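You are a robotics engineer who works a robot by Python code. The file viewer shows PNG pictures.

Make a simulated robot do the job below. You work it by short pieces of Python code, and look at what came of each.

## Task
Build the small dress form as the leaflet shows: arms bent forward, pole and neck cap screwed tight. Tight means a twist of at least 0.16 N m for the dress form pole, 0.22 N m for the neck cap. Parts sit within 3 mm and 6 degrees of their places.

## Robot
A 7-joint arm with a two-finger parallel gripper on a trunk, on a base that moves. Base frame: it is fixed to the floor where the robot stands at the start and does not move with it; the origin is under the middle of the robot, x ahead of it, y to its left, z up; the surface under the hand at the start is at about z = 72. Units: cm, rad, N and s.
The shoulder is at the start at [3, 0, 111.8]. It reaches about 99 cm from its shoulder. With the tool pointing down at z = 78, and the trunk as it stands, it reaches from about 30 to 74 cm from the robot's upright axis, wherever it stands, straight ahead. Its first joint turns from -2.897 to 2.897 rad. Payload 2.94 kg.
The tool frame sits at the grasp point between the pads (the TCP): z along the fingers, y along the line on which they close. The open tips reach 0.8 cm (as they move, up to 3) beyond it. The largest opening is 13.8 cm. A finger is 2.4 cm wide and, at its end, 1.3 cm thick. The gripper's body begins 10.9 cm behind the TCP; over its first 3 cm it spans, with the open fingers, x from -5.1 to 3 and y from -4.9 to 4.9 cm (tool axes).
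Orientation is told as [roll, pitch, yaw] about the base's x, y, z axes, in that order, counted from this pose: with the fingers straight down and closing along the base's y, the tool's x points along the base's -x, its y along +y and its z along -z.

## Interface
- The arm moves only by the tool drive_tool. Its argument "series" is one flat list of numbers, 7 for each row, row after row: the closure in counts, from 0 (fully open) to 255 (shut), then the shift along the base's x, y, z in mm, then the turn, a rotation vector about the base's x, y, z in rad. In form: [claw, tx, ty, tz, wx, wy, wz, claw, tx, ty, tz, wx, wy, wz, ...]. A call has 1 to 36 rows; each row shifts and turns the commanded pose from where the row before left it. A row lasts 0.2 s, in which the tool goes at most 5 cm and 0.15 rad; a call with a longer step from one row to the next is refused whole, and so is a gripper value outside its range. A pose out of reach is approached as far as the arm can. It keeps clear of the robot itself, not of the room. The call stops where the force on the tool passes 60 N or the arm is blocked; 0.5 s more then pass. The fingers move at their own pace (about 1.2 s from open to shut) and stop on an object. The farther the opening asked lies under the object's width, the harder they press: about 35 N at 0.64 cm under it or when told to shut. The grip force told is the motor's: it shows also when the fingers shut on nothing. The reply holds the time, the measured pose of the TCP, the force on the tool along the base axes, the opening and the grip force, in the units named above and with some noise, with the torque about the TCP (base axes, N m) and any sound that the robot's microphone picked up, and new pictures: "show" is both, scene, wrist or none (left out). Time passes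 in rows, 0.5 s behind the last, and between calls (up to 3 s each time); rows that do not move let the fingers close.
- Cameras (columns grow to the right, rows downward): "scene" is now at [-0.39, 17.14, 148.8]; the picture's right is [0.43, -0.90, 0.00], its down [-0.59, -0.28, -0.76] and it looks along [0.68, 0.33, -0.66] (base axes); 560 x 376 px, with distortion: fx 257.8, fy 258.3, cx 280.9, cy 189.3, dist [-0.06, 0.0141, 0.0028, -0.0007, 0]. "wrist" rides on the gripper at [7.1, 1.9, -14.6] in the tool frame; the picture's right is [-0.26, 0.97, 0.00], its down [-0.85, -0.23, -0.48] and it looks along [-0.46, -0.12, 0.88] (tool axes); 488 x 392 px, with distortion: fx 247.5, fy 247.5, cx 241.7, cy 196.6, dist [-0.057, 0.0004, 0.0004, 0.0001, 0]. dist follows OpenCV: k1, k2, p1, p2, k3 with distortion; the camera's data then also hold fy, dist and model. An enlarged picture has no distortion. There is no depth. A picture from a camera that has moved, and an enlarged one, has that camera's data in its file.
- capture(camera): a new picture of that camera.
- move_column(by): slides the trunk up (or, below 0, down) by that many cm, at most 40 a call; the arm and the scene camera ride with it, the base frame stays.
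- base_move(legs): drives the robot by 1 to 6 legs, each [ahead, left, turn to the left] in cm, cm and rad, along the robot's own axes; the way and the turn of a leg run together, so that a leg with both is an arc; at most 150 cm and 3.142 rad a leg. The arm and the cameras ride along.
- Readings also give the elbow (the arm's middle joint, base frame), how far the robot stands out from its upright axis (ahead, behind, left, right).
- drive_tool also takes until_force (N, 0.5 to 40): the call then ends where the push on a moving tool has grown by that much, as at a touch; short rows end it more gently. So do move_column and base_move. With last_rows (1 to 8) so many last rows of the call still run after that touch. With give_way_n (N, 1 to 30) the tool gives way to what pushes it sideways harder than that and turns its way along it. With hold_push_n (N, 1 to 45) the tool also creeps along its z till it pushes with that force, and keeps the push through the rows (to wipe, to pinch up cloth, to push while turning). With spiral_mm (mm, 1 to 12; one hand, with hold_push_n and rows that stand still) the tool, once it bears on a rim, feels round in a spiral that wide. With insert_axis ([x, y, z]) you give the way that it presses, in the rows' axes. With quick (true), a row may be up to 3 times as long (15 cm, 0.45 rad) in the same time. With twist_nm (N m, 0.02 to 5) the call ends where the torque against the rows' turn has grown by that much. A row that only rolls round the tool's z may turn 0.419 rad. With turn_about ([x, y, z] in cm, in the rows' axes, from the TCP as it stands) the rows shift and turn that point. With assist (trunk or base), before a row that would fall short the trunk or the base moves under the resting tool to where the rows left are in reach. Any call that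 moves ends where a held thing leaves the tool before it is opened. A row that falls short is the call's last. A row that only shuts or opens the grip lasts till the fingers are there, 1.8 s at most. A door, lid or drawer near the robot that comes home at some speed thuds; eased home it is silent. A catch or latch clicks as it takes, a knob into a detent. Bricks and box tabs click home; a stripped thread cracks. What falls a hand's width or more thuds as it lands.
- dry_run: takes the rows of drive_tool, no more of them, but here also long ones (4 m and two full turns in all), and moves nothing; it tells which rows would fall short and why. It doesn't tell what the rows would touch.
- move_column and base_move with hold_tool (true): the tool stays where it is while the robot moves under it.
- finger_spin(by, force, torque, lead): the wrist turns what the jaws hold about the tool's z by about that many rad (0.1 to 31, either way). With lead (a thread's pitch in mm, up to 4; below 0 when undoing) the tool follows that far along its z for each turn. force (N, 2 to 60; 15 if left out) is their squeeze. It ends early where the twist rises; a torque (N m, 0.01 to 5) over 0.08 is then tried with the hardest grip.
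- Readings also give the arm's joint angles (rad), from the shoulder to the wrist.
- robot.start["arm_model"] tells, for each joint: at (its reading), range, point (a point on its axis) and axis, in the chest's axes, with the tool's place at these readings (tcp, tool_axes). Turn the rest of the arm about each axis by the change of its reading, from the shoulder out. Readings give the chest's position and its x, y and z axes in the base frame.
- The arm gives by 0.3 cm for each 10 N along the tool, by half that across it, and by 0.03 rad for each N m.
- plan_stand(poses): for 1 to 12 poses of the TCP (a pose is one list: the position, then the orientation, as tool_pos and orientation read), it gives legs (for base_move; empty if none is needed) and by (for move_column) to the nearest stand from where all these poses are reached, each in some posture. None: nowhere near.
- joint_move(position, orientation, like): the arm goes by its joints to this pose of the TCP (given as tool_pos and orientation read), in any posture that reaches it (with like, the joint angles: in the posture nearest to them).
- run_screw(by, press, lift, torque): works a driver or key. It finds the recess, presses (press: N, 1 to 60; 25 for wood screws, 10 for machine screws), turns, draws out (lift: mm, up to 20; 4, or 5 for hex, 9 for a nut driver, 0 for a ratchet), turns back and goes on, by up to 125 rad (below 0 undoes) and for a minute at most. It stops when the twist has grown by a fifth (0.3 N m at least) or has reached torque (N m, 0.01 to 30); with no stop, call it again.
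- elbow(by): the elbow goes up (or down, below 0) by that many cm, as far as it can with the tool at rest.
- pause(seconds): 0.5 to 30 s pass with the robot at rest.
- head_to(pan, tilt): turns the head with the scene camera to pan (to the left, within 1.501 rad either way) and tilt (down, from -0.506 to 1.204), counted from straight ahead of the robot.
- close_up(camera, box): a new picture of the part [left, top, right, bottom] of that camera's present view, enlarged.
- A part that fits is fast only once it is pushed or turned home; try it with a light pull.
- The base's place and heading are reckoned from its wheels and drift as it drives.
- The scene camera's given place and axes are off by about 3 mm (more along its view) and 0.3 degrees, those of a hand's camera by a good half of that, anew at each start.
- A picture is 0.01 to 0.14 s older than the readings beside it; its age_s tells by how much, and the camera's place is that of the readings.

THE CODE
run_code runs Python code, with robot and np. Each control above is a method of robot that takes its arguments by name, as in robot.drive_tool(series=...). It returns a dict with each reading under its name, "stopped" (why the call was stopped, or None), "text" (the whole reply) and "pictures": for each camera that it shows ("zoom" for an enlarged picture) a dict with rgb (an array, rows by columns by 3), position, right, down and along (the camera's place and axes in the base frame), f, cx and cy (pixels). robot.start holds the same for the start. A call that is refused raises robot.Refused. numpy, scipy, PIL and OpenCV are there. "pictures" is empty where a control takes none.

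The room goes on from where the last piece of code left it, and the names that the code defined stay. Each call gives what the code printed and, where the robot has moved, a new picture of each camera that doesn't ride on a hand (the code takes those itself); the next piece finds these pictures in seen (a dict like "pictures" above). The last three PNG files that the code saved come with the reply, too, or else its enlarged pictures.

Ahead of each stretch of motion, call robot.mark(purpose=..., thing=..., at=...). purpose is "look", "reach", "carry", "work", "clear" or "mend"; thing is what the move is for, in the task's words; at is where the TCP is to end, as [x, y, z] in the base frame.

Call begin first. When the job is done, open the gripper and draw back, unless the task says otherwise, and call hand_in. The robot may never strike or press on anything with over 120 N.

Request:
begin()

```text
The code runs in /workdir/runs/start0.
clock: 0.0
tool_pos: [41.67, 11.56, 105.22]
orientation: [-0.001, 0.0, 0.002]
wrist_force: [0.3, -0.3, 0.3]
ft_torque: [0.0, 0.0, 0.0]
grip_width: 13.82
gripper_force: 0.0
joint angles: [-0.248, 0.14, 0.045, 1.958, -0.007, 1.044, 0.295]
elbow: [11.09, 2.05, 147.11]
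trunk travel left (down, up): [-33.8, 11.5]
robot x, y, heading: [0.1, -0.23, 0.0]
stands out: [46.8, 28.3, 28.5, 28.3]
chest position: [0.02, 0.03, 111.79]
chest axes: [[1.0, 0.0, 0.0], [0.0, 1.0, 0.0], [0.0, 0.0, 1.0]]
head pan, tilt: [0.447, 0.714]
at 0 s; pictures: scene
```

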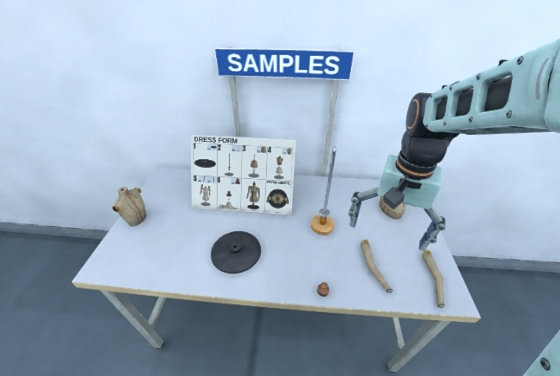

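```python
from PIL import Image
import json
print(robot.start.keys())
print(robot.start['arm_model'])
def save(p,name):
    Image.fromarray(p['rgb']).save(name)
r=robot.close_up(camera='scene',box=[185,128,300,220])
z=r['pictures']['zoom']; print(z['rgb'].shape,{k:v for k,v in z.items() if k!='rgb'})
save(z,'leaf.png')
print({k:v for k,v in robot.start['pictures']['scene'].items() if k!='rgb'})
```

```text
dict_keys(['stopped', 'text', 'clock', 'tool_pos', 'orientation', 'wrist_force', 'ft_torque', 'grip_width', 'gripper_force', 'joint angles', 'elbow', 'trunk travel left (down, up)', 'robot x, y, heading', 'stands out', 'chest position', 'chest axes', 'head pan, tilt', 'pictures', 'arm_model'])
{'at': [-0.24766, 0.13928, 0.04451, 1.95791, -0.00698, 1.04441, 0.29514], 'range': [[-2.86234, 2.86234], [-1.46608, 2.05949], [-2.56563, 2.56563], [0.03491, 2.56563], [-2.86234, 2.86234], [-2.00713, 2.00713], [-3.00197, 3.00197]], 'point': [[3.0, 0.0, -14.0], [3.0, 0.0, 0.0], [4.45, 0.37, 10.7], [11.09, 2.2, 35.18], [22.01, 5.5, 32.51], [41.69, 11.49, 20.55], [41.69, 11.49, 13.55]], 'axis': [[0.0, 0.0, -1.0], [-0.2451, 0.9695, 0.0], [0.1346, 0.034, 0.9903], [-0.2876, 0.9577, 0.0062], [0.8273, 0.2516, -0.5023], [-0.2909, 0.9568, 0.0002], [0.0, 0.0002, -1.0]], 'slides': [False, False, False, False, False, False, False], 'tcp': [41.69, 11.49, -6.65], 'tool_axes': [[-1.0, 0.0001, 0.0], [0.0001, 1.0, 0.0002], [0.0, 0.0002, -1.0]]}
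(375, 560, 3) {'position': array([ -0.39,  17.14, 148.8 ]), 'right': array([ 0.4315, -0.9021,  0.    ]), 'down': array([-0.5911, -0.2827, -0.7554]), 'along': array([ 0.6815,  0.326 , -0.6552]), 'f': 1042.0, 'cx': 437.3, 'cy': 251.0, 'age_s': 0.035}
{'position': array([ -0.39,  17.14, 148.8 ]), 'right': array([ 0.4315, -0.9021,  0.    ]), 'down': array([-0.5911, -0.2827, -0.7554]), 'along': array([ 0.6815,  0.326 , -0.6552]), 'f': 257.8, 'cx': 280.9, 'cy': 189.3, 'fy': 258.3, 'dist': array([-0.06  ,  0.0141,  0.0028, -0.0007,  0.    ]), 'model': 'radial', 'age_s': 0.035}
at 0 s; pictures: leaf.png
```

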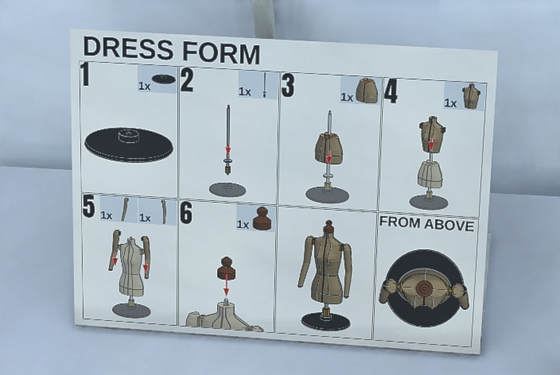

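```python
def zoom(box,name,cam='scene',scale=2):
    r=robot.close_up(camera=cam,box=box)
    z=r['pictures']['zoom']
    im=Image.fromarray(z['rgb']); im=im.resize((im.width*scale,im.height*scale),Image.LANCZOS); im.save(name)
    return z
z1=zoom([190,140,246,180],'l1.png')
z2=zoom([240,143,296,183],'l2.png')
z3=zoom([188,173,244,213],'l3.png')
```

```text
at 0 s; pictures: l1.png, l2.png, l3.png
```

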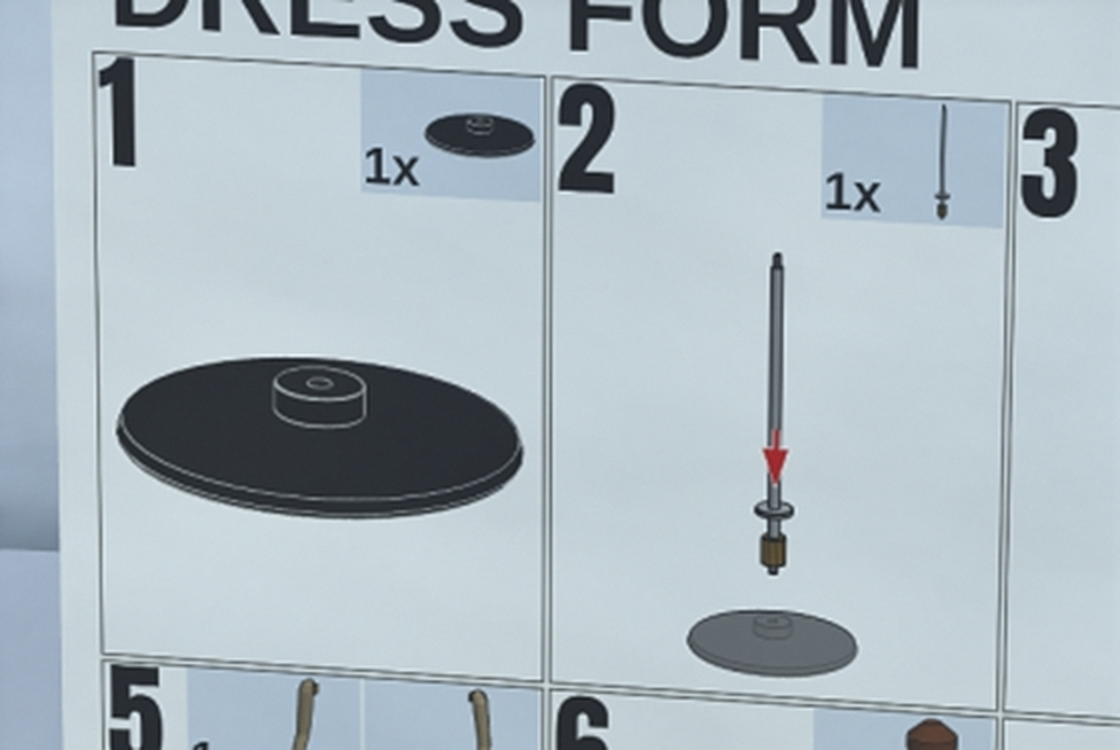

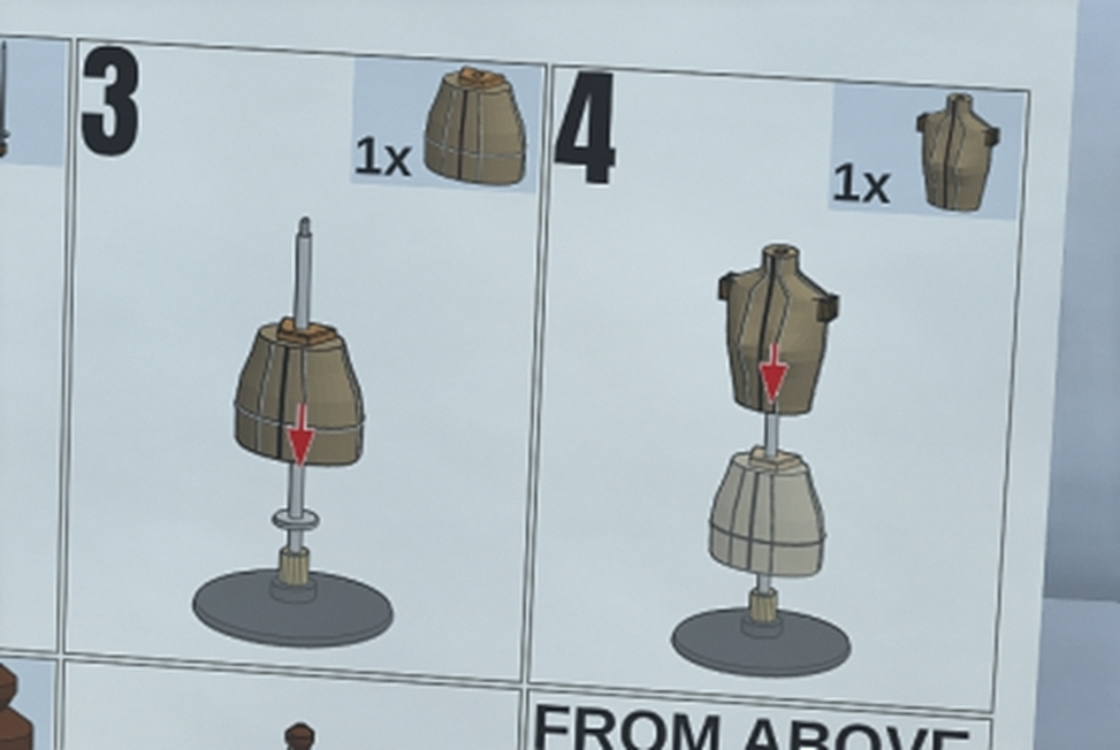

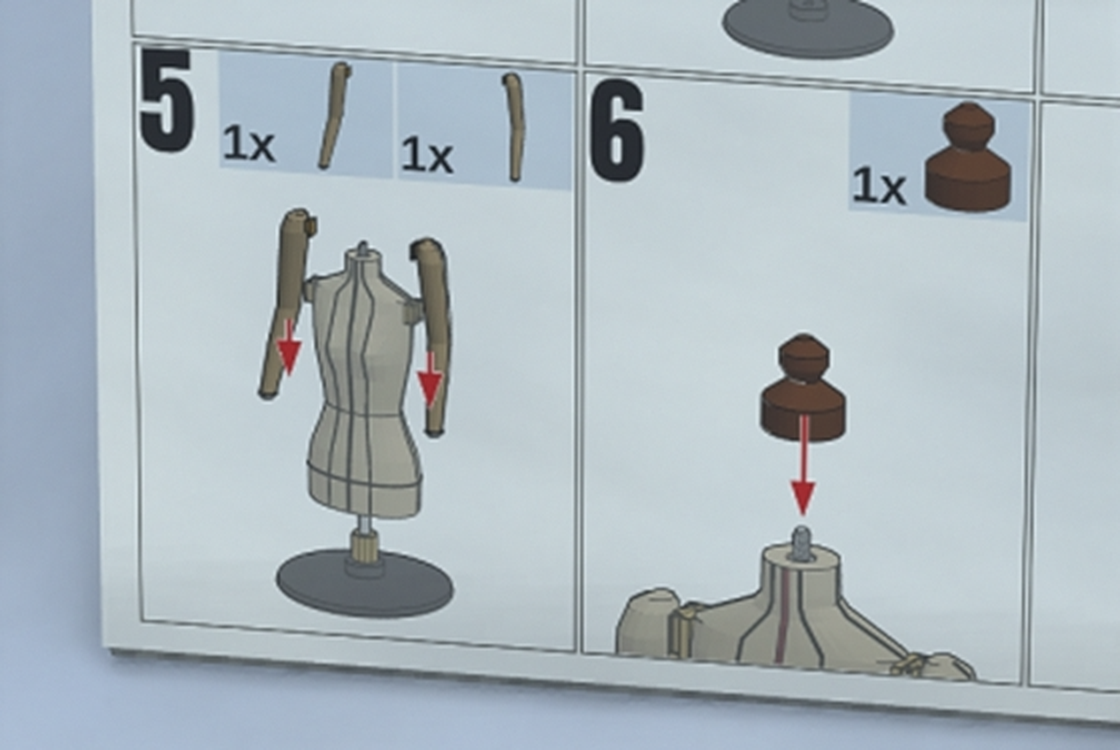

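```python
z4=zoom([238,176,296,216],'l4.png')
z5=zoom([98,182,168,230],'p1.png')
z6=zoom([200,226,275,278],'p2.png')
```

```text
at 0 s; pictures: l4.png, p1.png, p2.png
```

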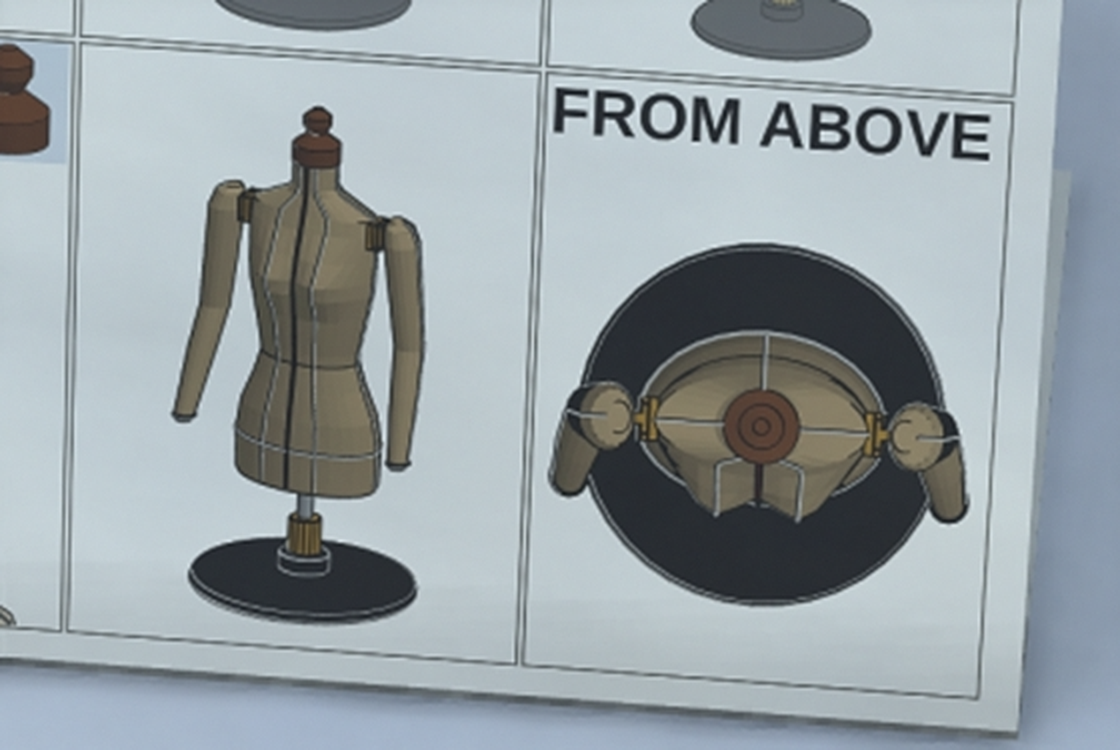

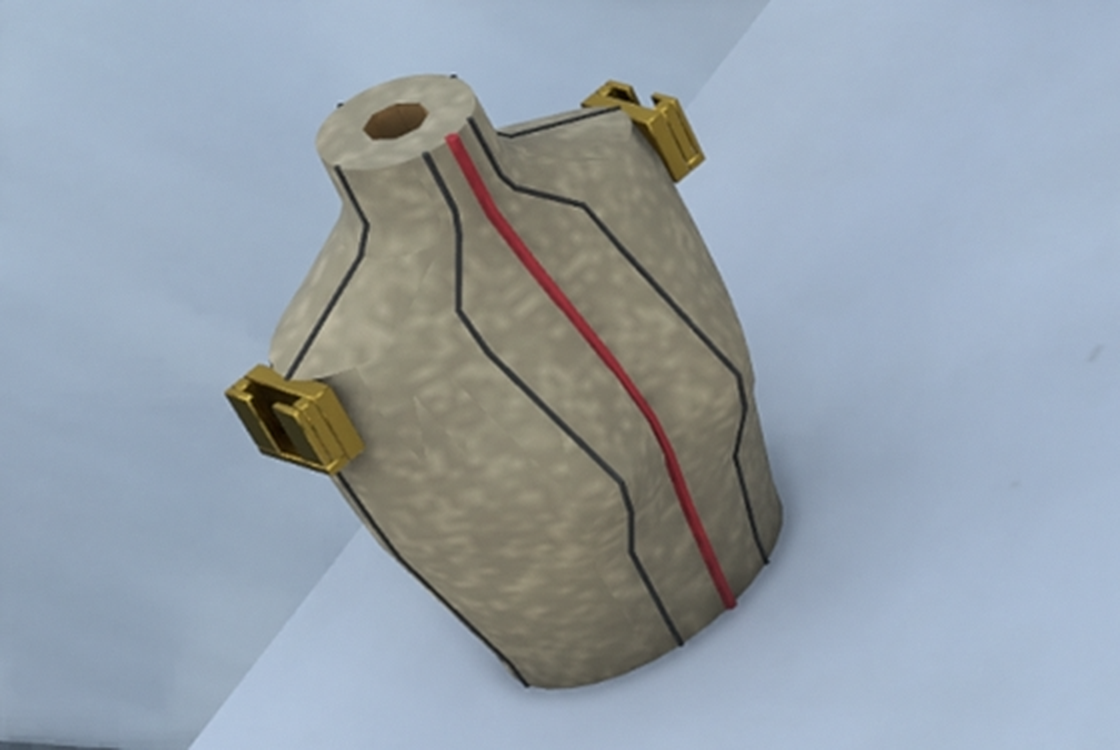

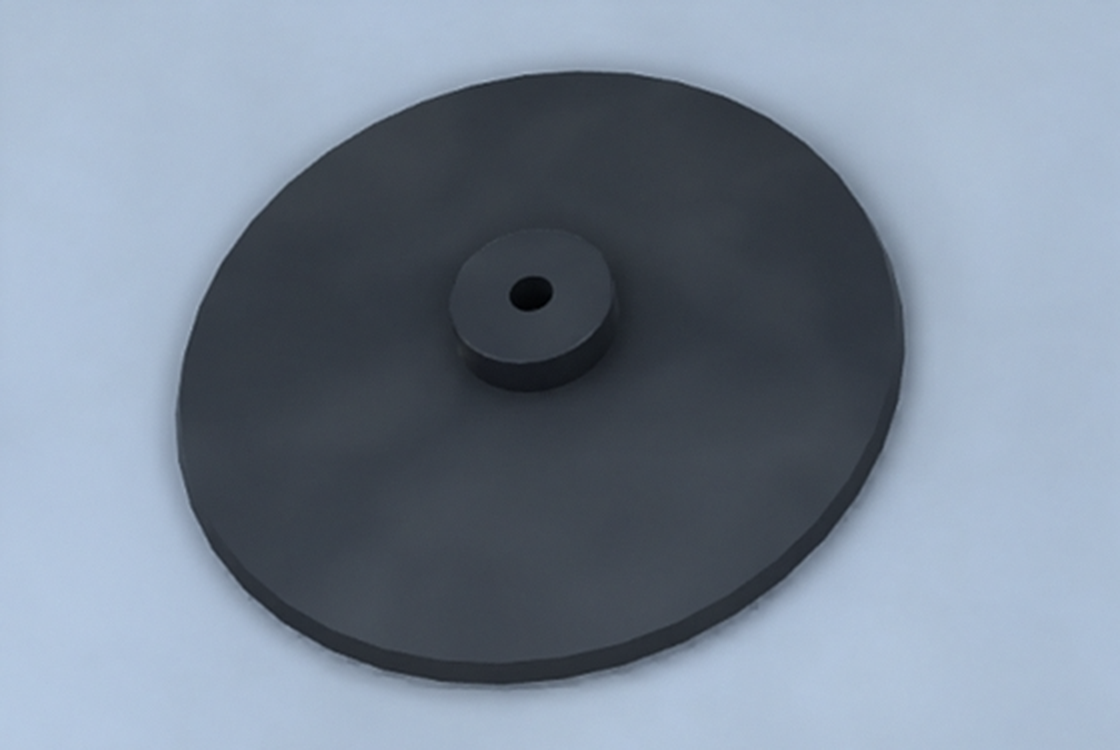

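```python
z7=zoom([265,140,415,240],'p3.png')
z8=zoom([345,228,470,312],'p4.png')
z9=zoom([298,272,348,304],'p5.png')
```

```text
at 0 s; pictures: p3.png, p4.png, p5.png
```

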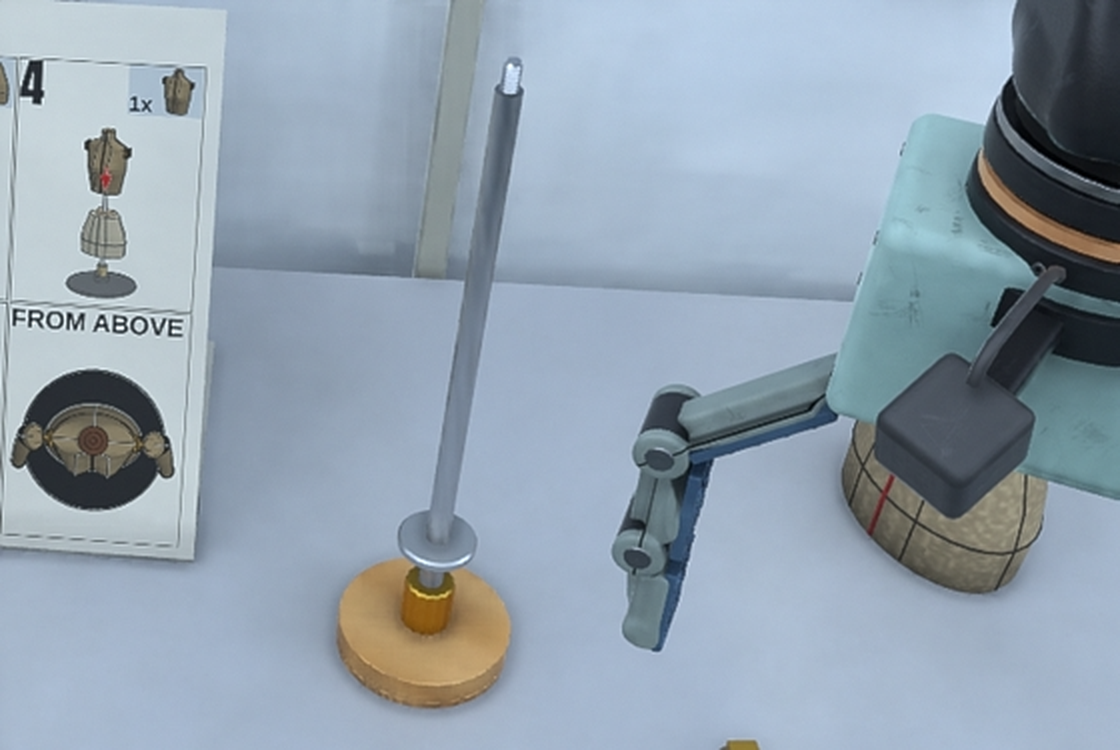

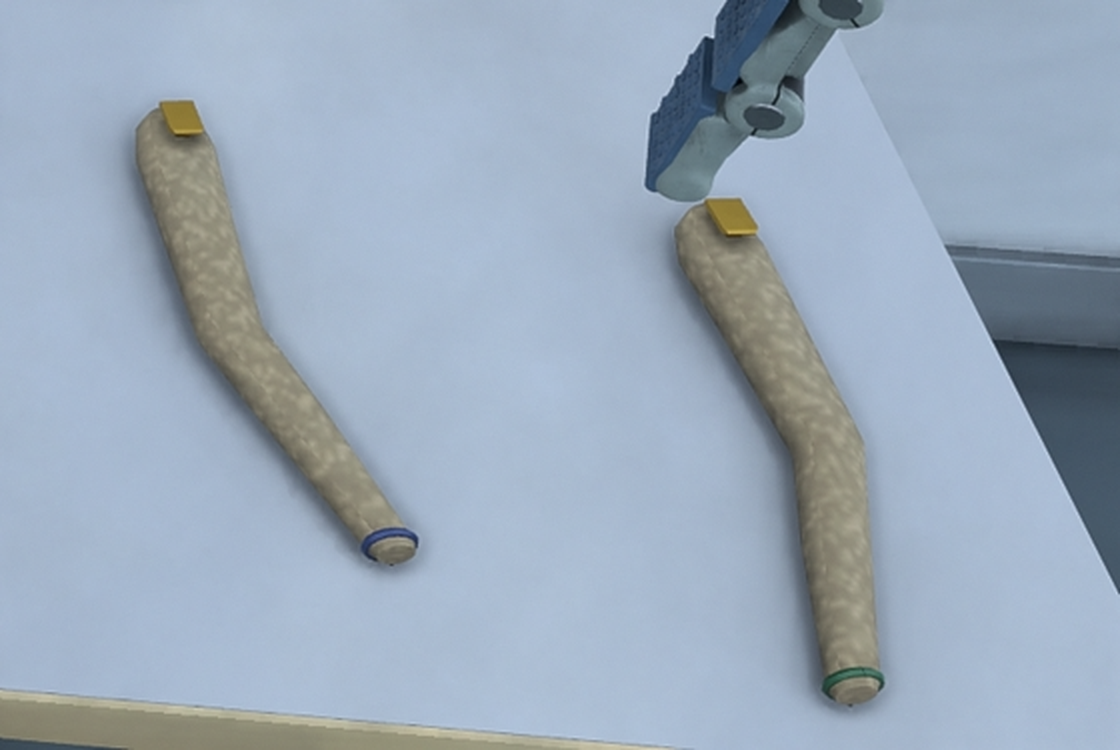

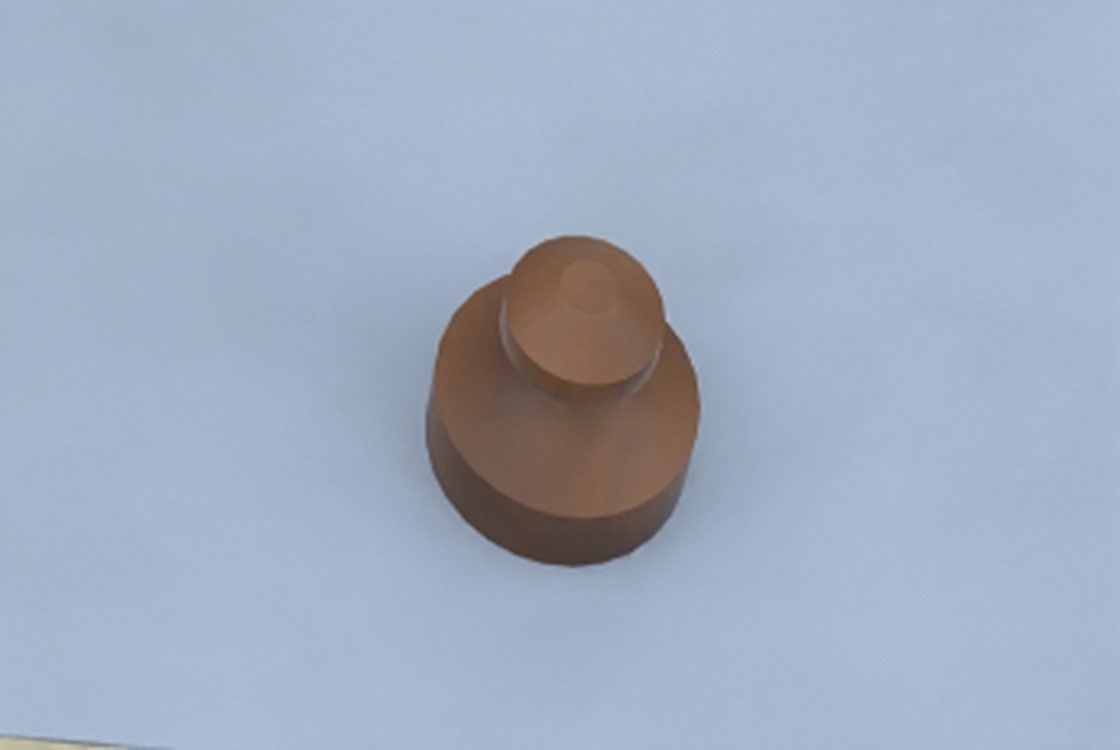

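```python
import cv2
from scipy.spatial.transform import Rotation as Rot
def ray(p,u,v,s=1):
    # u,v in picture upscaled by s
    u=(u+0.5)/s-0.5; v=(v+0.5)/s-0.5
    if 'dist' in p and p.get('dist') is not None:
        K=np.array([[p['f'],0,p['cx']],[0,p.get('fy',p['f']),p['cy']],[0,0,1.]])
        x,y=cv2.undistortPoints(np.array([[[u,v]]],float),K,np.array(p['dist'],float))[0,0]
    else:
        x=(u-p['cx'])/p['f']; y=(v-p['cy'])/p.get('fy',p['f'])
    d=np.array(p['along'])+x*np.array(p['right'])+y*np.array(p['down'])
    return np.array(p['position'],float),d/np.linalg.norm(d)
def onz(p,u,v,z,s=1):
    o,d=ray(p,u,v,s); return o+d*(z-o[2])/d[2]
def proj(p,P,s=1):
    P=np.atleast_2d(np.array(P,float))-np.array(p['position'])
    x=P@np.array(p['right']); y=P@np.array(p['down']); w=P@np.array(p['along'])
    x=x/w;y=y/w
    if p.get('dist') is not None:
        k1,k2,p1,p2,k3=p['dist']; r2=x*x+y*y; k=1+k1*r2+k2*r2**2+k3*r2**3
        x,y=x*k+2*p1*x*y+p2*(r2+2*x*x), y*k+p1*(r2+2*y*y)+2*p2*x*y
    u=p['f']*x+p['cx']; v=p.get('fy',p['f'])*y+p['cy']
    return np.stack([(u+0.5)*s-0.5,(v+0.5)*s-0.5],-1)
def tri(rays):
    A=np.zeros((3,3));b=np.zeros(3)
    for o,d in rays:
        M=np.eye(3)-np.outer(d,d);A+=M;b+=M@o
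    P=np.linalg.solve(A,b)
    return P,[float(np.linalg.norm(np.cross(P-o,d))) for o,d in rays]
np.set_printoptions(precision=3,suppress=True)
S0=robot.start['pictures']['scene']
for n,(u,v) in dict(FL=(73,283),FR=(480,318),BL=(155,165),chest=(135,218),base=(236,254),holder=(322,227),cap=(323,291),a1s=(365,243),a1h=(389,290),a2s=(427,253),a2h=(441,306),hip=(392,210),leafL=(192,209),leafR=(292,215)).items():
    print(n,onz(S0,u,v,72))
W0=robot.capture(camera='wrist')['pictures']['wrist']
Image.fromarray(W0['rgb']).resize((976,784),Image.LANCZOS).save('w0.png')
Image.fromarray(S0['rgb']).resize((1120,752),Image.LANCZOS).save('s0.png')
print({k:v for k,v in W0.items() if k!='rgb'})
```

```text
FL [ 7.722 96.991 72.   ]
FR [ 52.761 -23.072  72.   ]
BL [ 68.775 122.594  72.   ]
chest [ 37.68  101.605  72.   ]
base [41.204 54.647 72.   ]
holder [66.226 31.236 72.   ]
cap [41.291 22.381 72.   ]
a1s [65.702 14.315 72.   ]
a1h [50.468  3.382 72.   ]
a2s [70.822 -7.173 72.   ]
a2h [ 51.816 -12.133  72.   ]
hip [87.786  7.472 72.   ]
leafL [52.031 83.652 72.   ]
leafR [67.044 44.377 72.   ]
{'position': array([ 34.51,  13.39, 119.85]), 'right': array([ 0.263,  0.965, -0.001]), 'down': array([ 0.849, -0.231,  0.476]), 'along': array([ 0.459, -0.126, -0.88 ]), 'f': 247.5, 'cx': 241.7, 'cy': 196.6, 'fy': 247.5, 'dist': array([-0.057,  0.   ,  0.   ,  0.   ,  0.   ]), 'model': 'radial', 'age_s': 0.027}
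at 0 s; pictures: w0.png, s0.png
```

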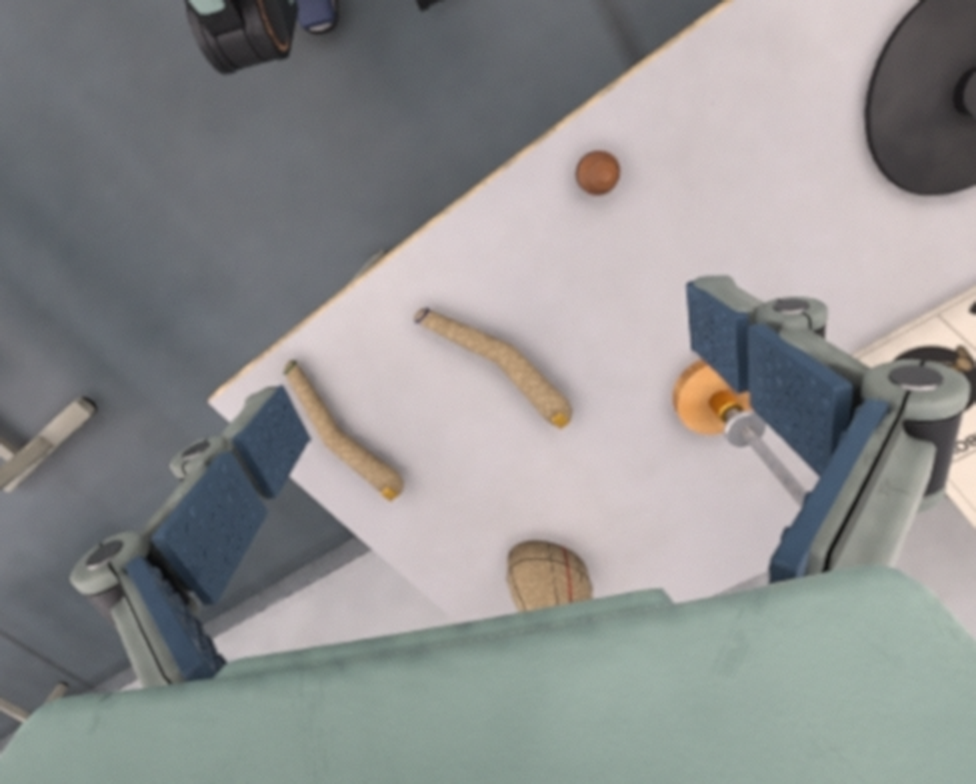

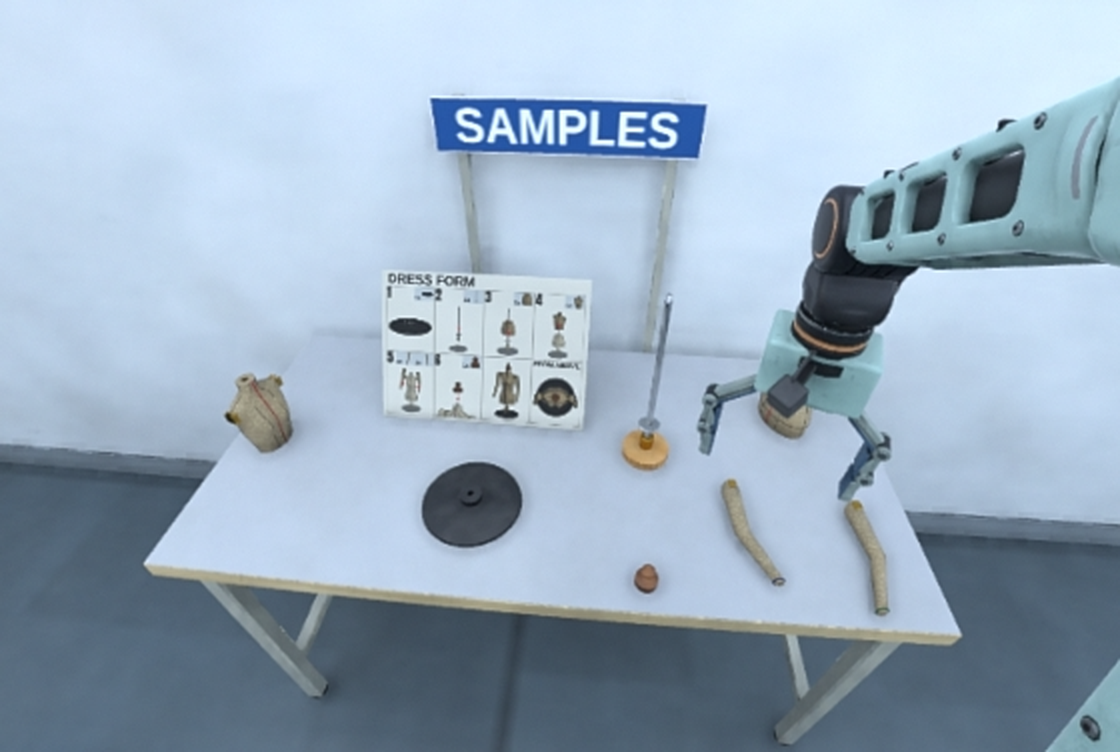

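```python
def zoomat(P,cam,w,name,scale=2,full=None):
    if full is None: full=robot.capture(camera=cam)['pictures'][cam]
    u,v=proj(full,P)[0]
    H,W=full['rgb'].shape[:2]
    h=w*H/W
    box=[u-w/2,v-h/2,u+w/2,v+h/2]
    dx=max(0,-box[0])-max(0,box[2]-W); dy=max(0,-box[1])-max(0,box[3]-H)
    box=[box[0]+dx,box[1]+dy,box[2]+dx,box[3]+dy]
    return zoom([float(b) for b in box],name,cam,scale)
wa=zoom([135,140,295,268],'wa.png','wrist')
wb=zoom([325,170,415,242],'wb.png','wrist')
wc=zoom([240,255,310,311],'wc.png','wrist')
```

```text
at 0 s; pictures: wa.png, wb.png, wc.png
```

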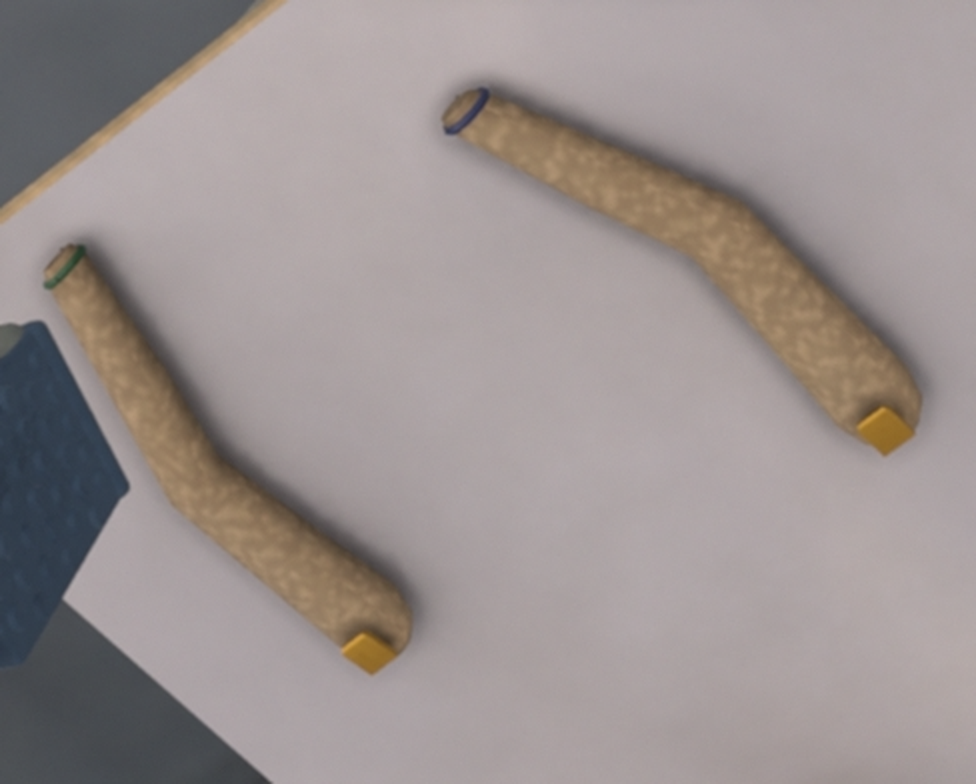

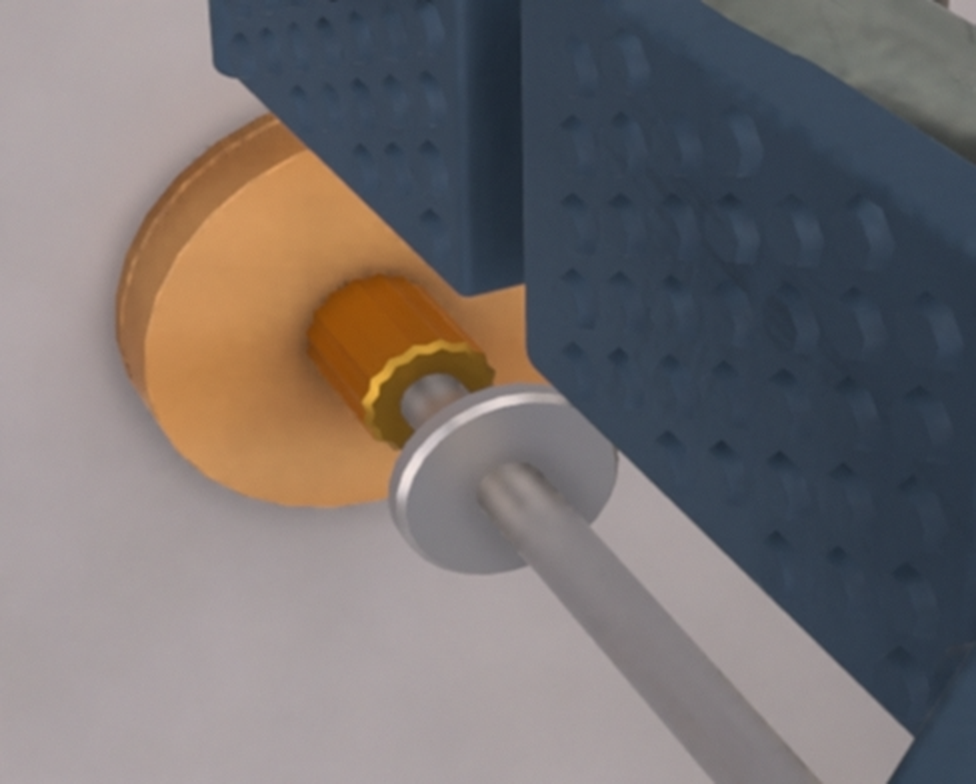

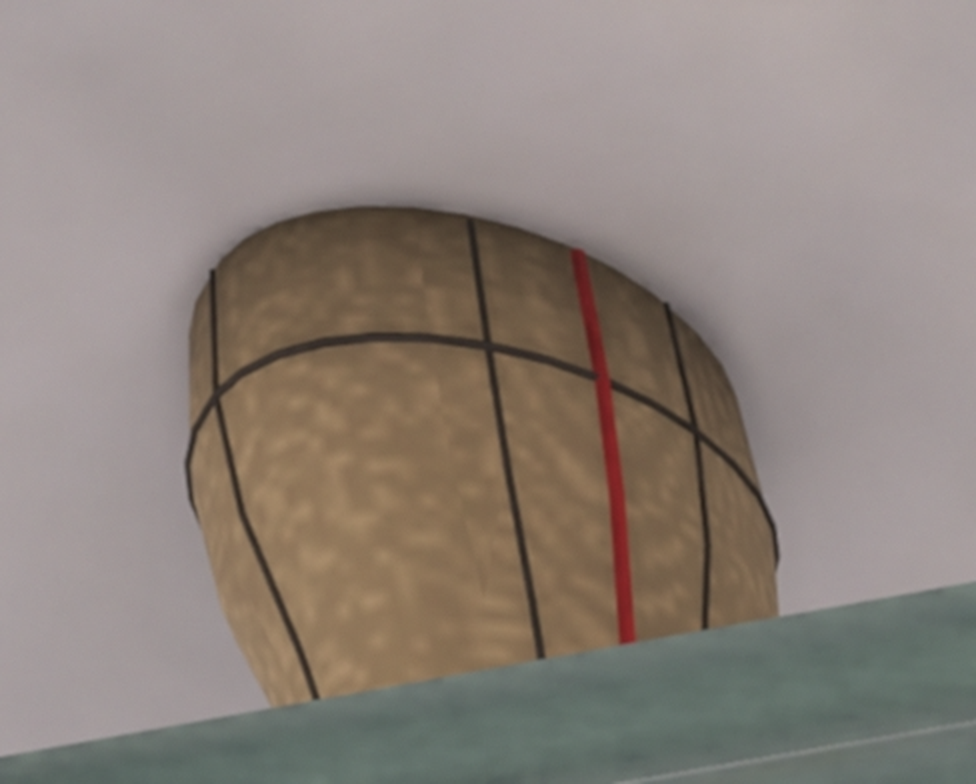

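```python
def T2(a,ua,b,ub,s=2):
    P,e=tri([ray(a,*ua,s),ray(b,*ub,s)]);return P,round(e[0],3)
print('tab blue',T2(z8,(181,117),wa,(886,430)))
print('tab green',T2(z8,(731,216),wa,(369,653)))
print('hand blue',T2(z8,(390,544),wa,(466,111)))
print('hand green',T2(z8,(853,684),wa,(65,266)))
print('collar',T2(z7,(438,538),wb,(508,487)))
print('hip red bottom',T2(z7,(871,535),wc,(578,251)))
print('hip black bottom',T2(z7,(901,559),wc,(471,220)))
print('hip cross',T2(z7,(917,523),wc,(489,346)))
print('hip side cross',T2(z7,(1014,551),wc,(217,397)))
print('table corner',T2(S0,(961,636),W0,(209,401)))
sa=zoom([302,200,358,238],'sa.png')
sb=zoom([318,140,354,164],'sb.png')
wd=zoom([420,20,488,75],'wd.png','wrist')
```

```text
tab blue (array([61.681, 14.187, 77.605]), 0.209)
tab green (array([65.52 , -5.592, 78.29 ]), 0.006)
hand blue (array([48.049,  3.738, 75.47 ]), 0.13)
hand green (array([ 49.711, -10.877,  75.334]), 0.033)
collar (array([65.475, 30.937, 80.924]), 0.247)
hip red bottom (array([78.463, 11.267, 77.979]), 0.178)
hip black bottom (array([73.879,  9.948, 81.231]), 0.15)
hip cross (array([74.02 ,  9.885, 83.644]), 0.124)
hip side cross (array([72.376,  5.869, 85.132]), 0.028)
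table corner (array([ 51.48 , -22.095,  74.017]), 0.004)
at 0 s; pictures: sa.png, sb.png, wd.png
```

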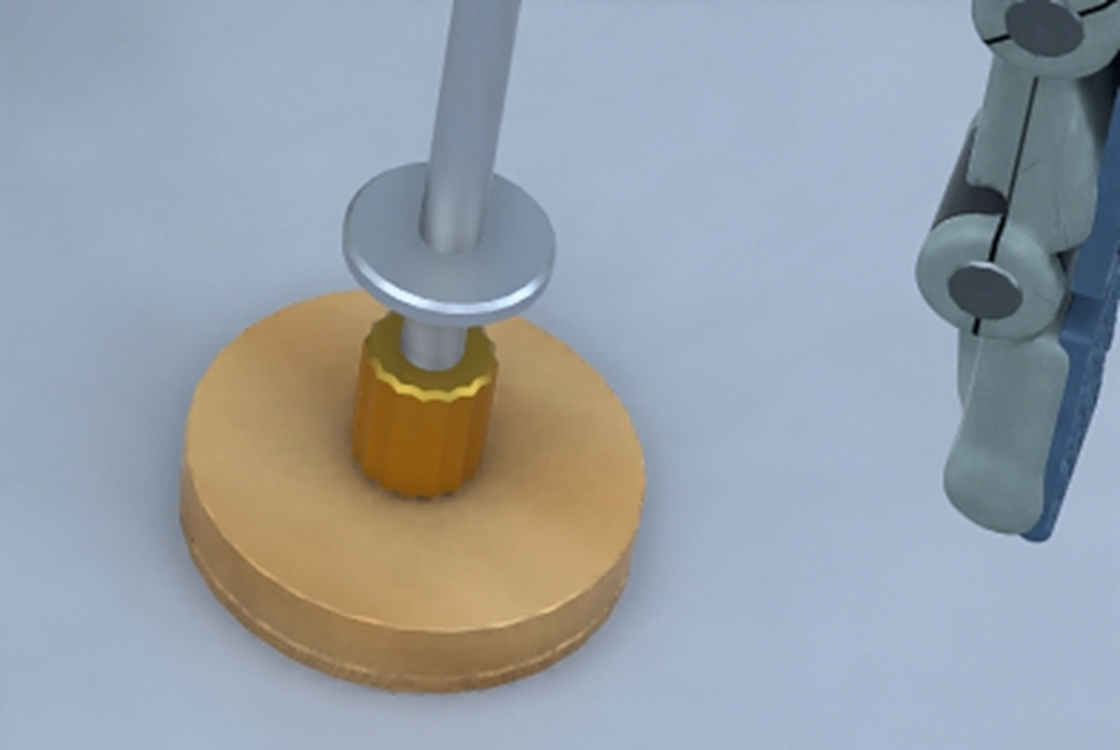

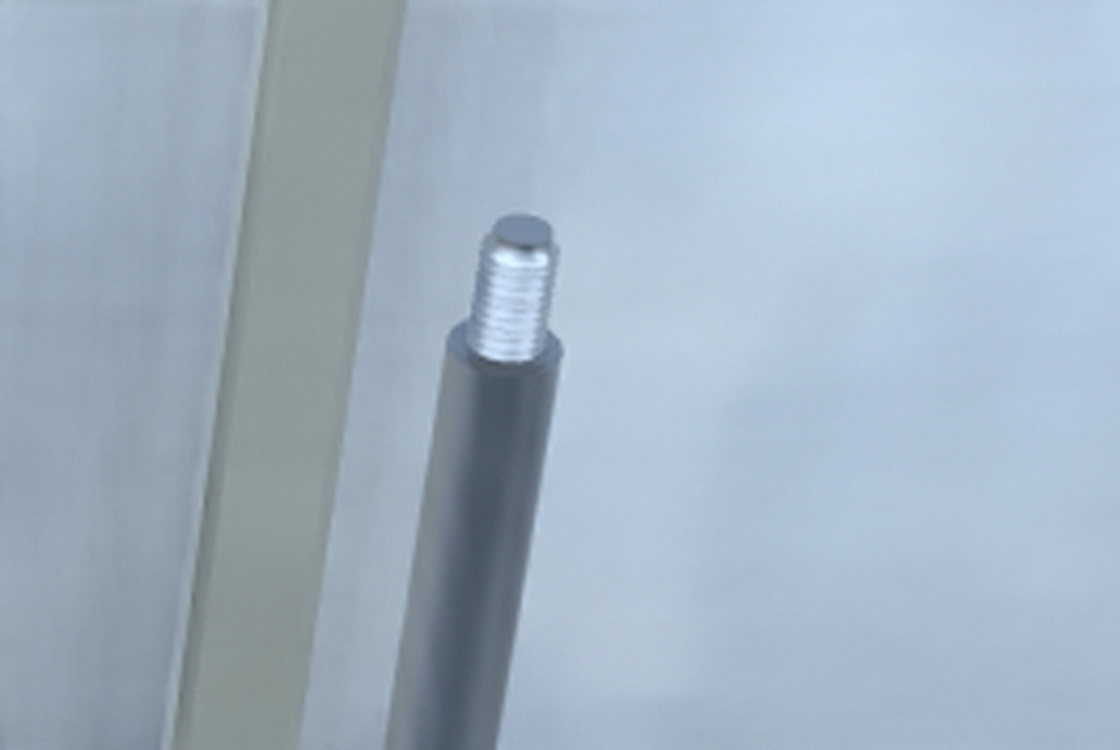

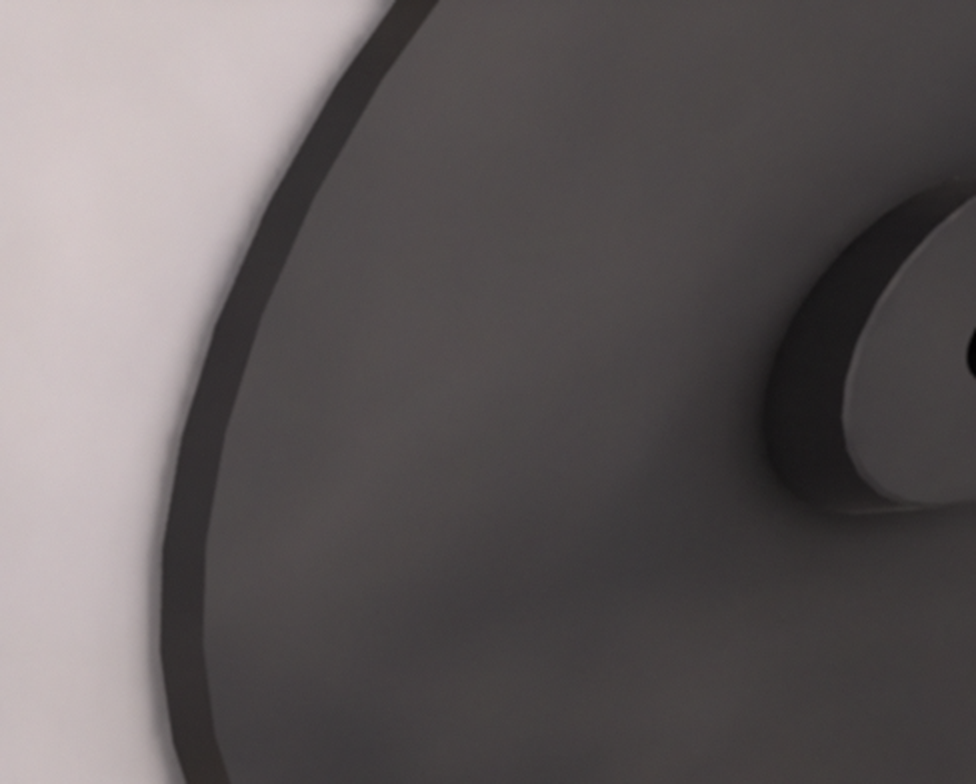

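```python
from scipy.optimize import least_squares
def circ(obs,z0=None,zfix=False,s=2):
    # obs: list of (pic, pts)
    def res(q):
        z=z0 if zfix else q[3]
        return np.array([np.linalg.norm(onz(p,u,v,z,s)[:2]-q[:2])-q[2] for p,pts in obs for u,v in pts])
    P=np.array([onz(p,u,v,z0,s) for p,pts in obs for u,v in pts]); c=P.mean(0)
    q0=[c[0],c[1],np.linalg.norm(P-c,axis=1).mean()]+([] if zfix else [z0])
    r=least_squares(res,q0); return r.x,float(np.sqrt(np.mean(r.fun**2)))
base_top_s=[(178,420),(206,288),(300,175),(455,90),(580,71),(705,88),(835,175),(895,290),(890,390),(810,530),(680,622),(500,662),(350,635),(235,560)]
base_top_w=[(438,0),(385,75),(305,210),(262,320),(225,450),(208,550),(204,650),(216,745)]
print('base top',circ([(z6,base_top_s),(wd,base_top_w)],74))
boss_s=[(449,305),(470,255),(540,228),(595,247),(613,285),(590,337),(520,363),(470,346)]
boss_w=[(972,198),(915,250),(870,325),(848,380),(845,425),(860,475),(905,500)]
print('boss top',circ([(z6,boss_s),(wd,boss_w)],75))
print('boss bottom',circ([(z6,[(462,362),(490,385),(530,391),(580,374),(612,335)]),(wd,[(900,202),(830,268),(785,340),(767,400),(775,465),(810,503)])],75))
print('base bottom',circ([(z6,[(230,577),(300,635),(400,673),(500,683),(600,672),(700,635),(800,565),(880,445)]),(wd,[(395,0),(338,88),(265,210),(214,330),(180,450),(163,560),(161,650),(173,745)])],74))
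hol_s=[(186,440),(215,360),(290,305),(350,292),(560,335),(625,410),(645,490),(615,565),(545,615),(450,631),(340,613),(250,567),(200,505)]
hol_w=[(300,152),(230,195),(175,260),(148,330),(150,400),(190,460),(250,495),(320,507),(380,500)]
print('holder top',circ([(sa,hol_s),(wb,hol_w)],75))
col_s=[(347,228),(370,183),(420,163),(500,177),(540,207),(553,245),(530,287),(460,308),(400,295),(360,265)]
col_w=[(408,505),(425,455),(470,418),(525,403),(570,412),(615,465),(595,520),(520,568),(470,573),(425,550)]
print('collar top',circ([(sa,col_s),(wb,col_w)],81))
for z in (72,73,74): print(z, circ([(z6,[(509,295),(517,281),(533,275),(548,281),(553,293),(545,306),(529,312),(515,307)])],z+2.8,True))
```

```text
base top (array([41.655, 54.703,  8.82 , 73.452]), 0.20752859599942325)
boss top (array([41.292, 54.386,  2.099, 76.011]), 0.23002908734184857)
boss bottom (array([41.256, 54.407,  1.789, 74.404]), 0.2584075155329685)
base bottom (array([41.56 , 54.577,  8.587, 72.407]), 0.2370049881008514)
holder top (array([64.401, 30.666,  4.418, 76.206]), 0.18890694605052755)
collar top (array([65.283, 30.858,  1.876, 81.173]), 0.20352432647886393)
72 (array([42.205, 55.26 ,  0.538]), 0.010022465384356848)
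73 (array([41.629, 54.745,  0.531]), 0.009887026662943828)
74 (array([41.054, 54.23 ,  0.523]), 0.009751587941534587)
at 0 s; pictures: none, as the robot has not moved
```

```python
def height_on_axis(p,u,v,xy,s=2):
    o,d=ray(p,u,v,s); t=((np.array(xy)-o[:2])@d[:2])/(d[:2]@d[:2]); P=o+t*d; return P
pc=(65.3,30.6)
for n,(p,u,v) in dict(top=(sb,523,231),shoulder=(sb,505,347),collar=(sa,450,235),nut_top=(sa,432,348),holdertop=(sa,416,458)).items():
    print(n,height_on_axis(p,u,v,pc))
for n,(u,v) in dict(legR=(786,738),legL=(318,692)).items(): print(n,onz(S0,u,v,0,2))
we=zoom([60,0,260,160],'we.png','wrist')
l5=zoom([240,144,268,180],'l5.png')
l6=zoom([266,184,294,212],'l6.png')
print([a for a in dir(robot) if not a.startswith('_')])
```

```text
top [ 65.227  30.948 108.764]
shoulder [ 65.228  30.943 107.403]
collar [65.222 30.969 81.462]
nut_top [65.222 30.969 78.412]
holdertop [65.228 30.942 75.323]
legR [ 55.854 -17.856   0.   ]
legL [13.403 95.165  0.   ]
['Refused', 'start']
at 0 s; pictures: we.png, l5.png, l6.png
```

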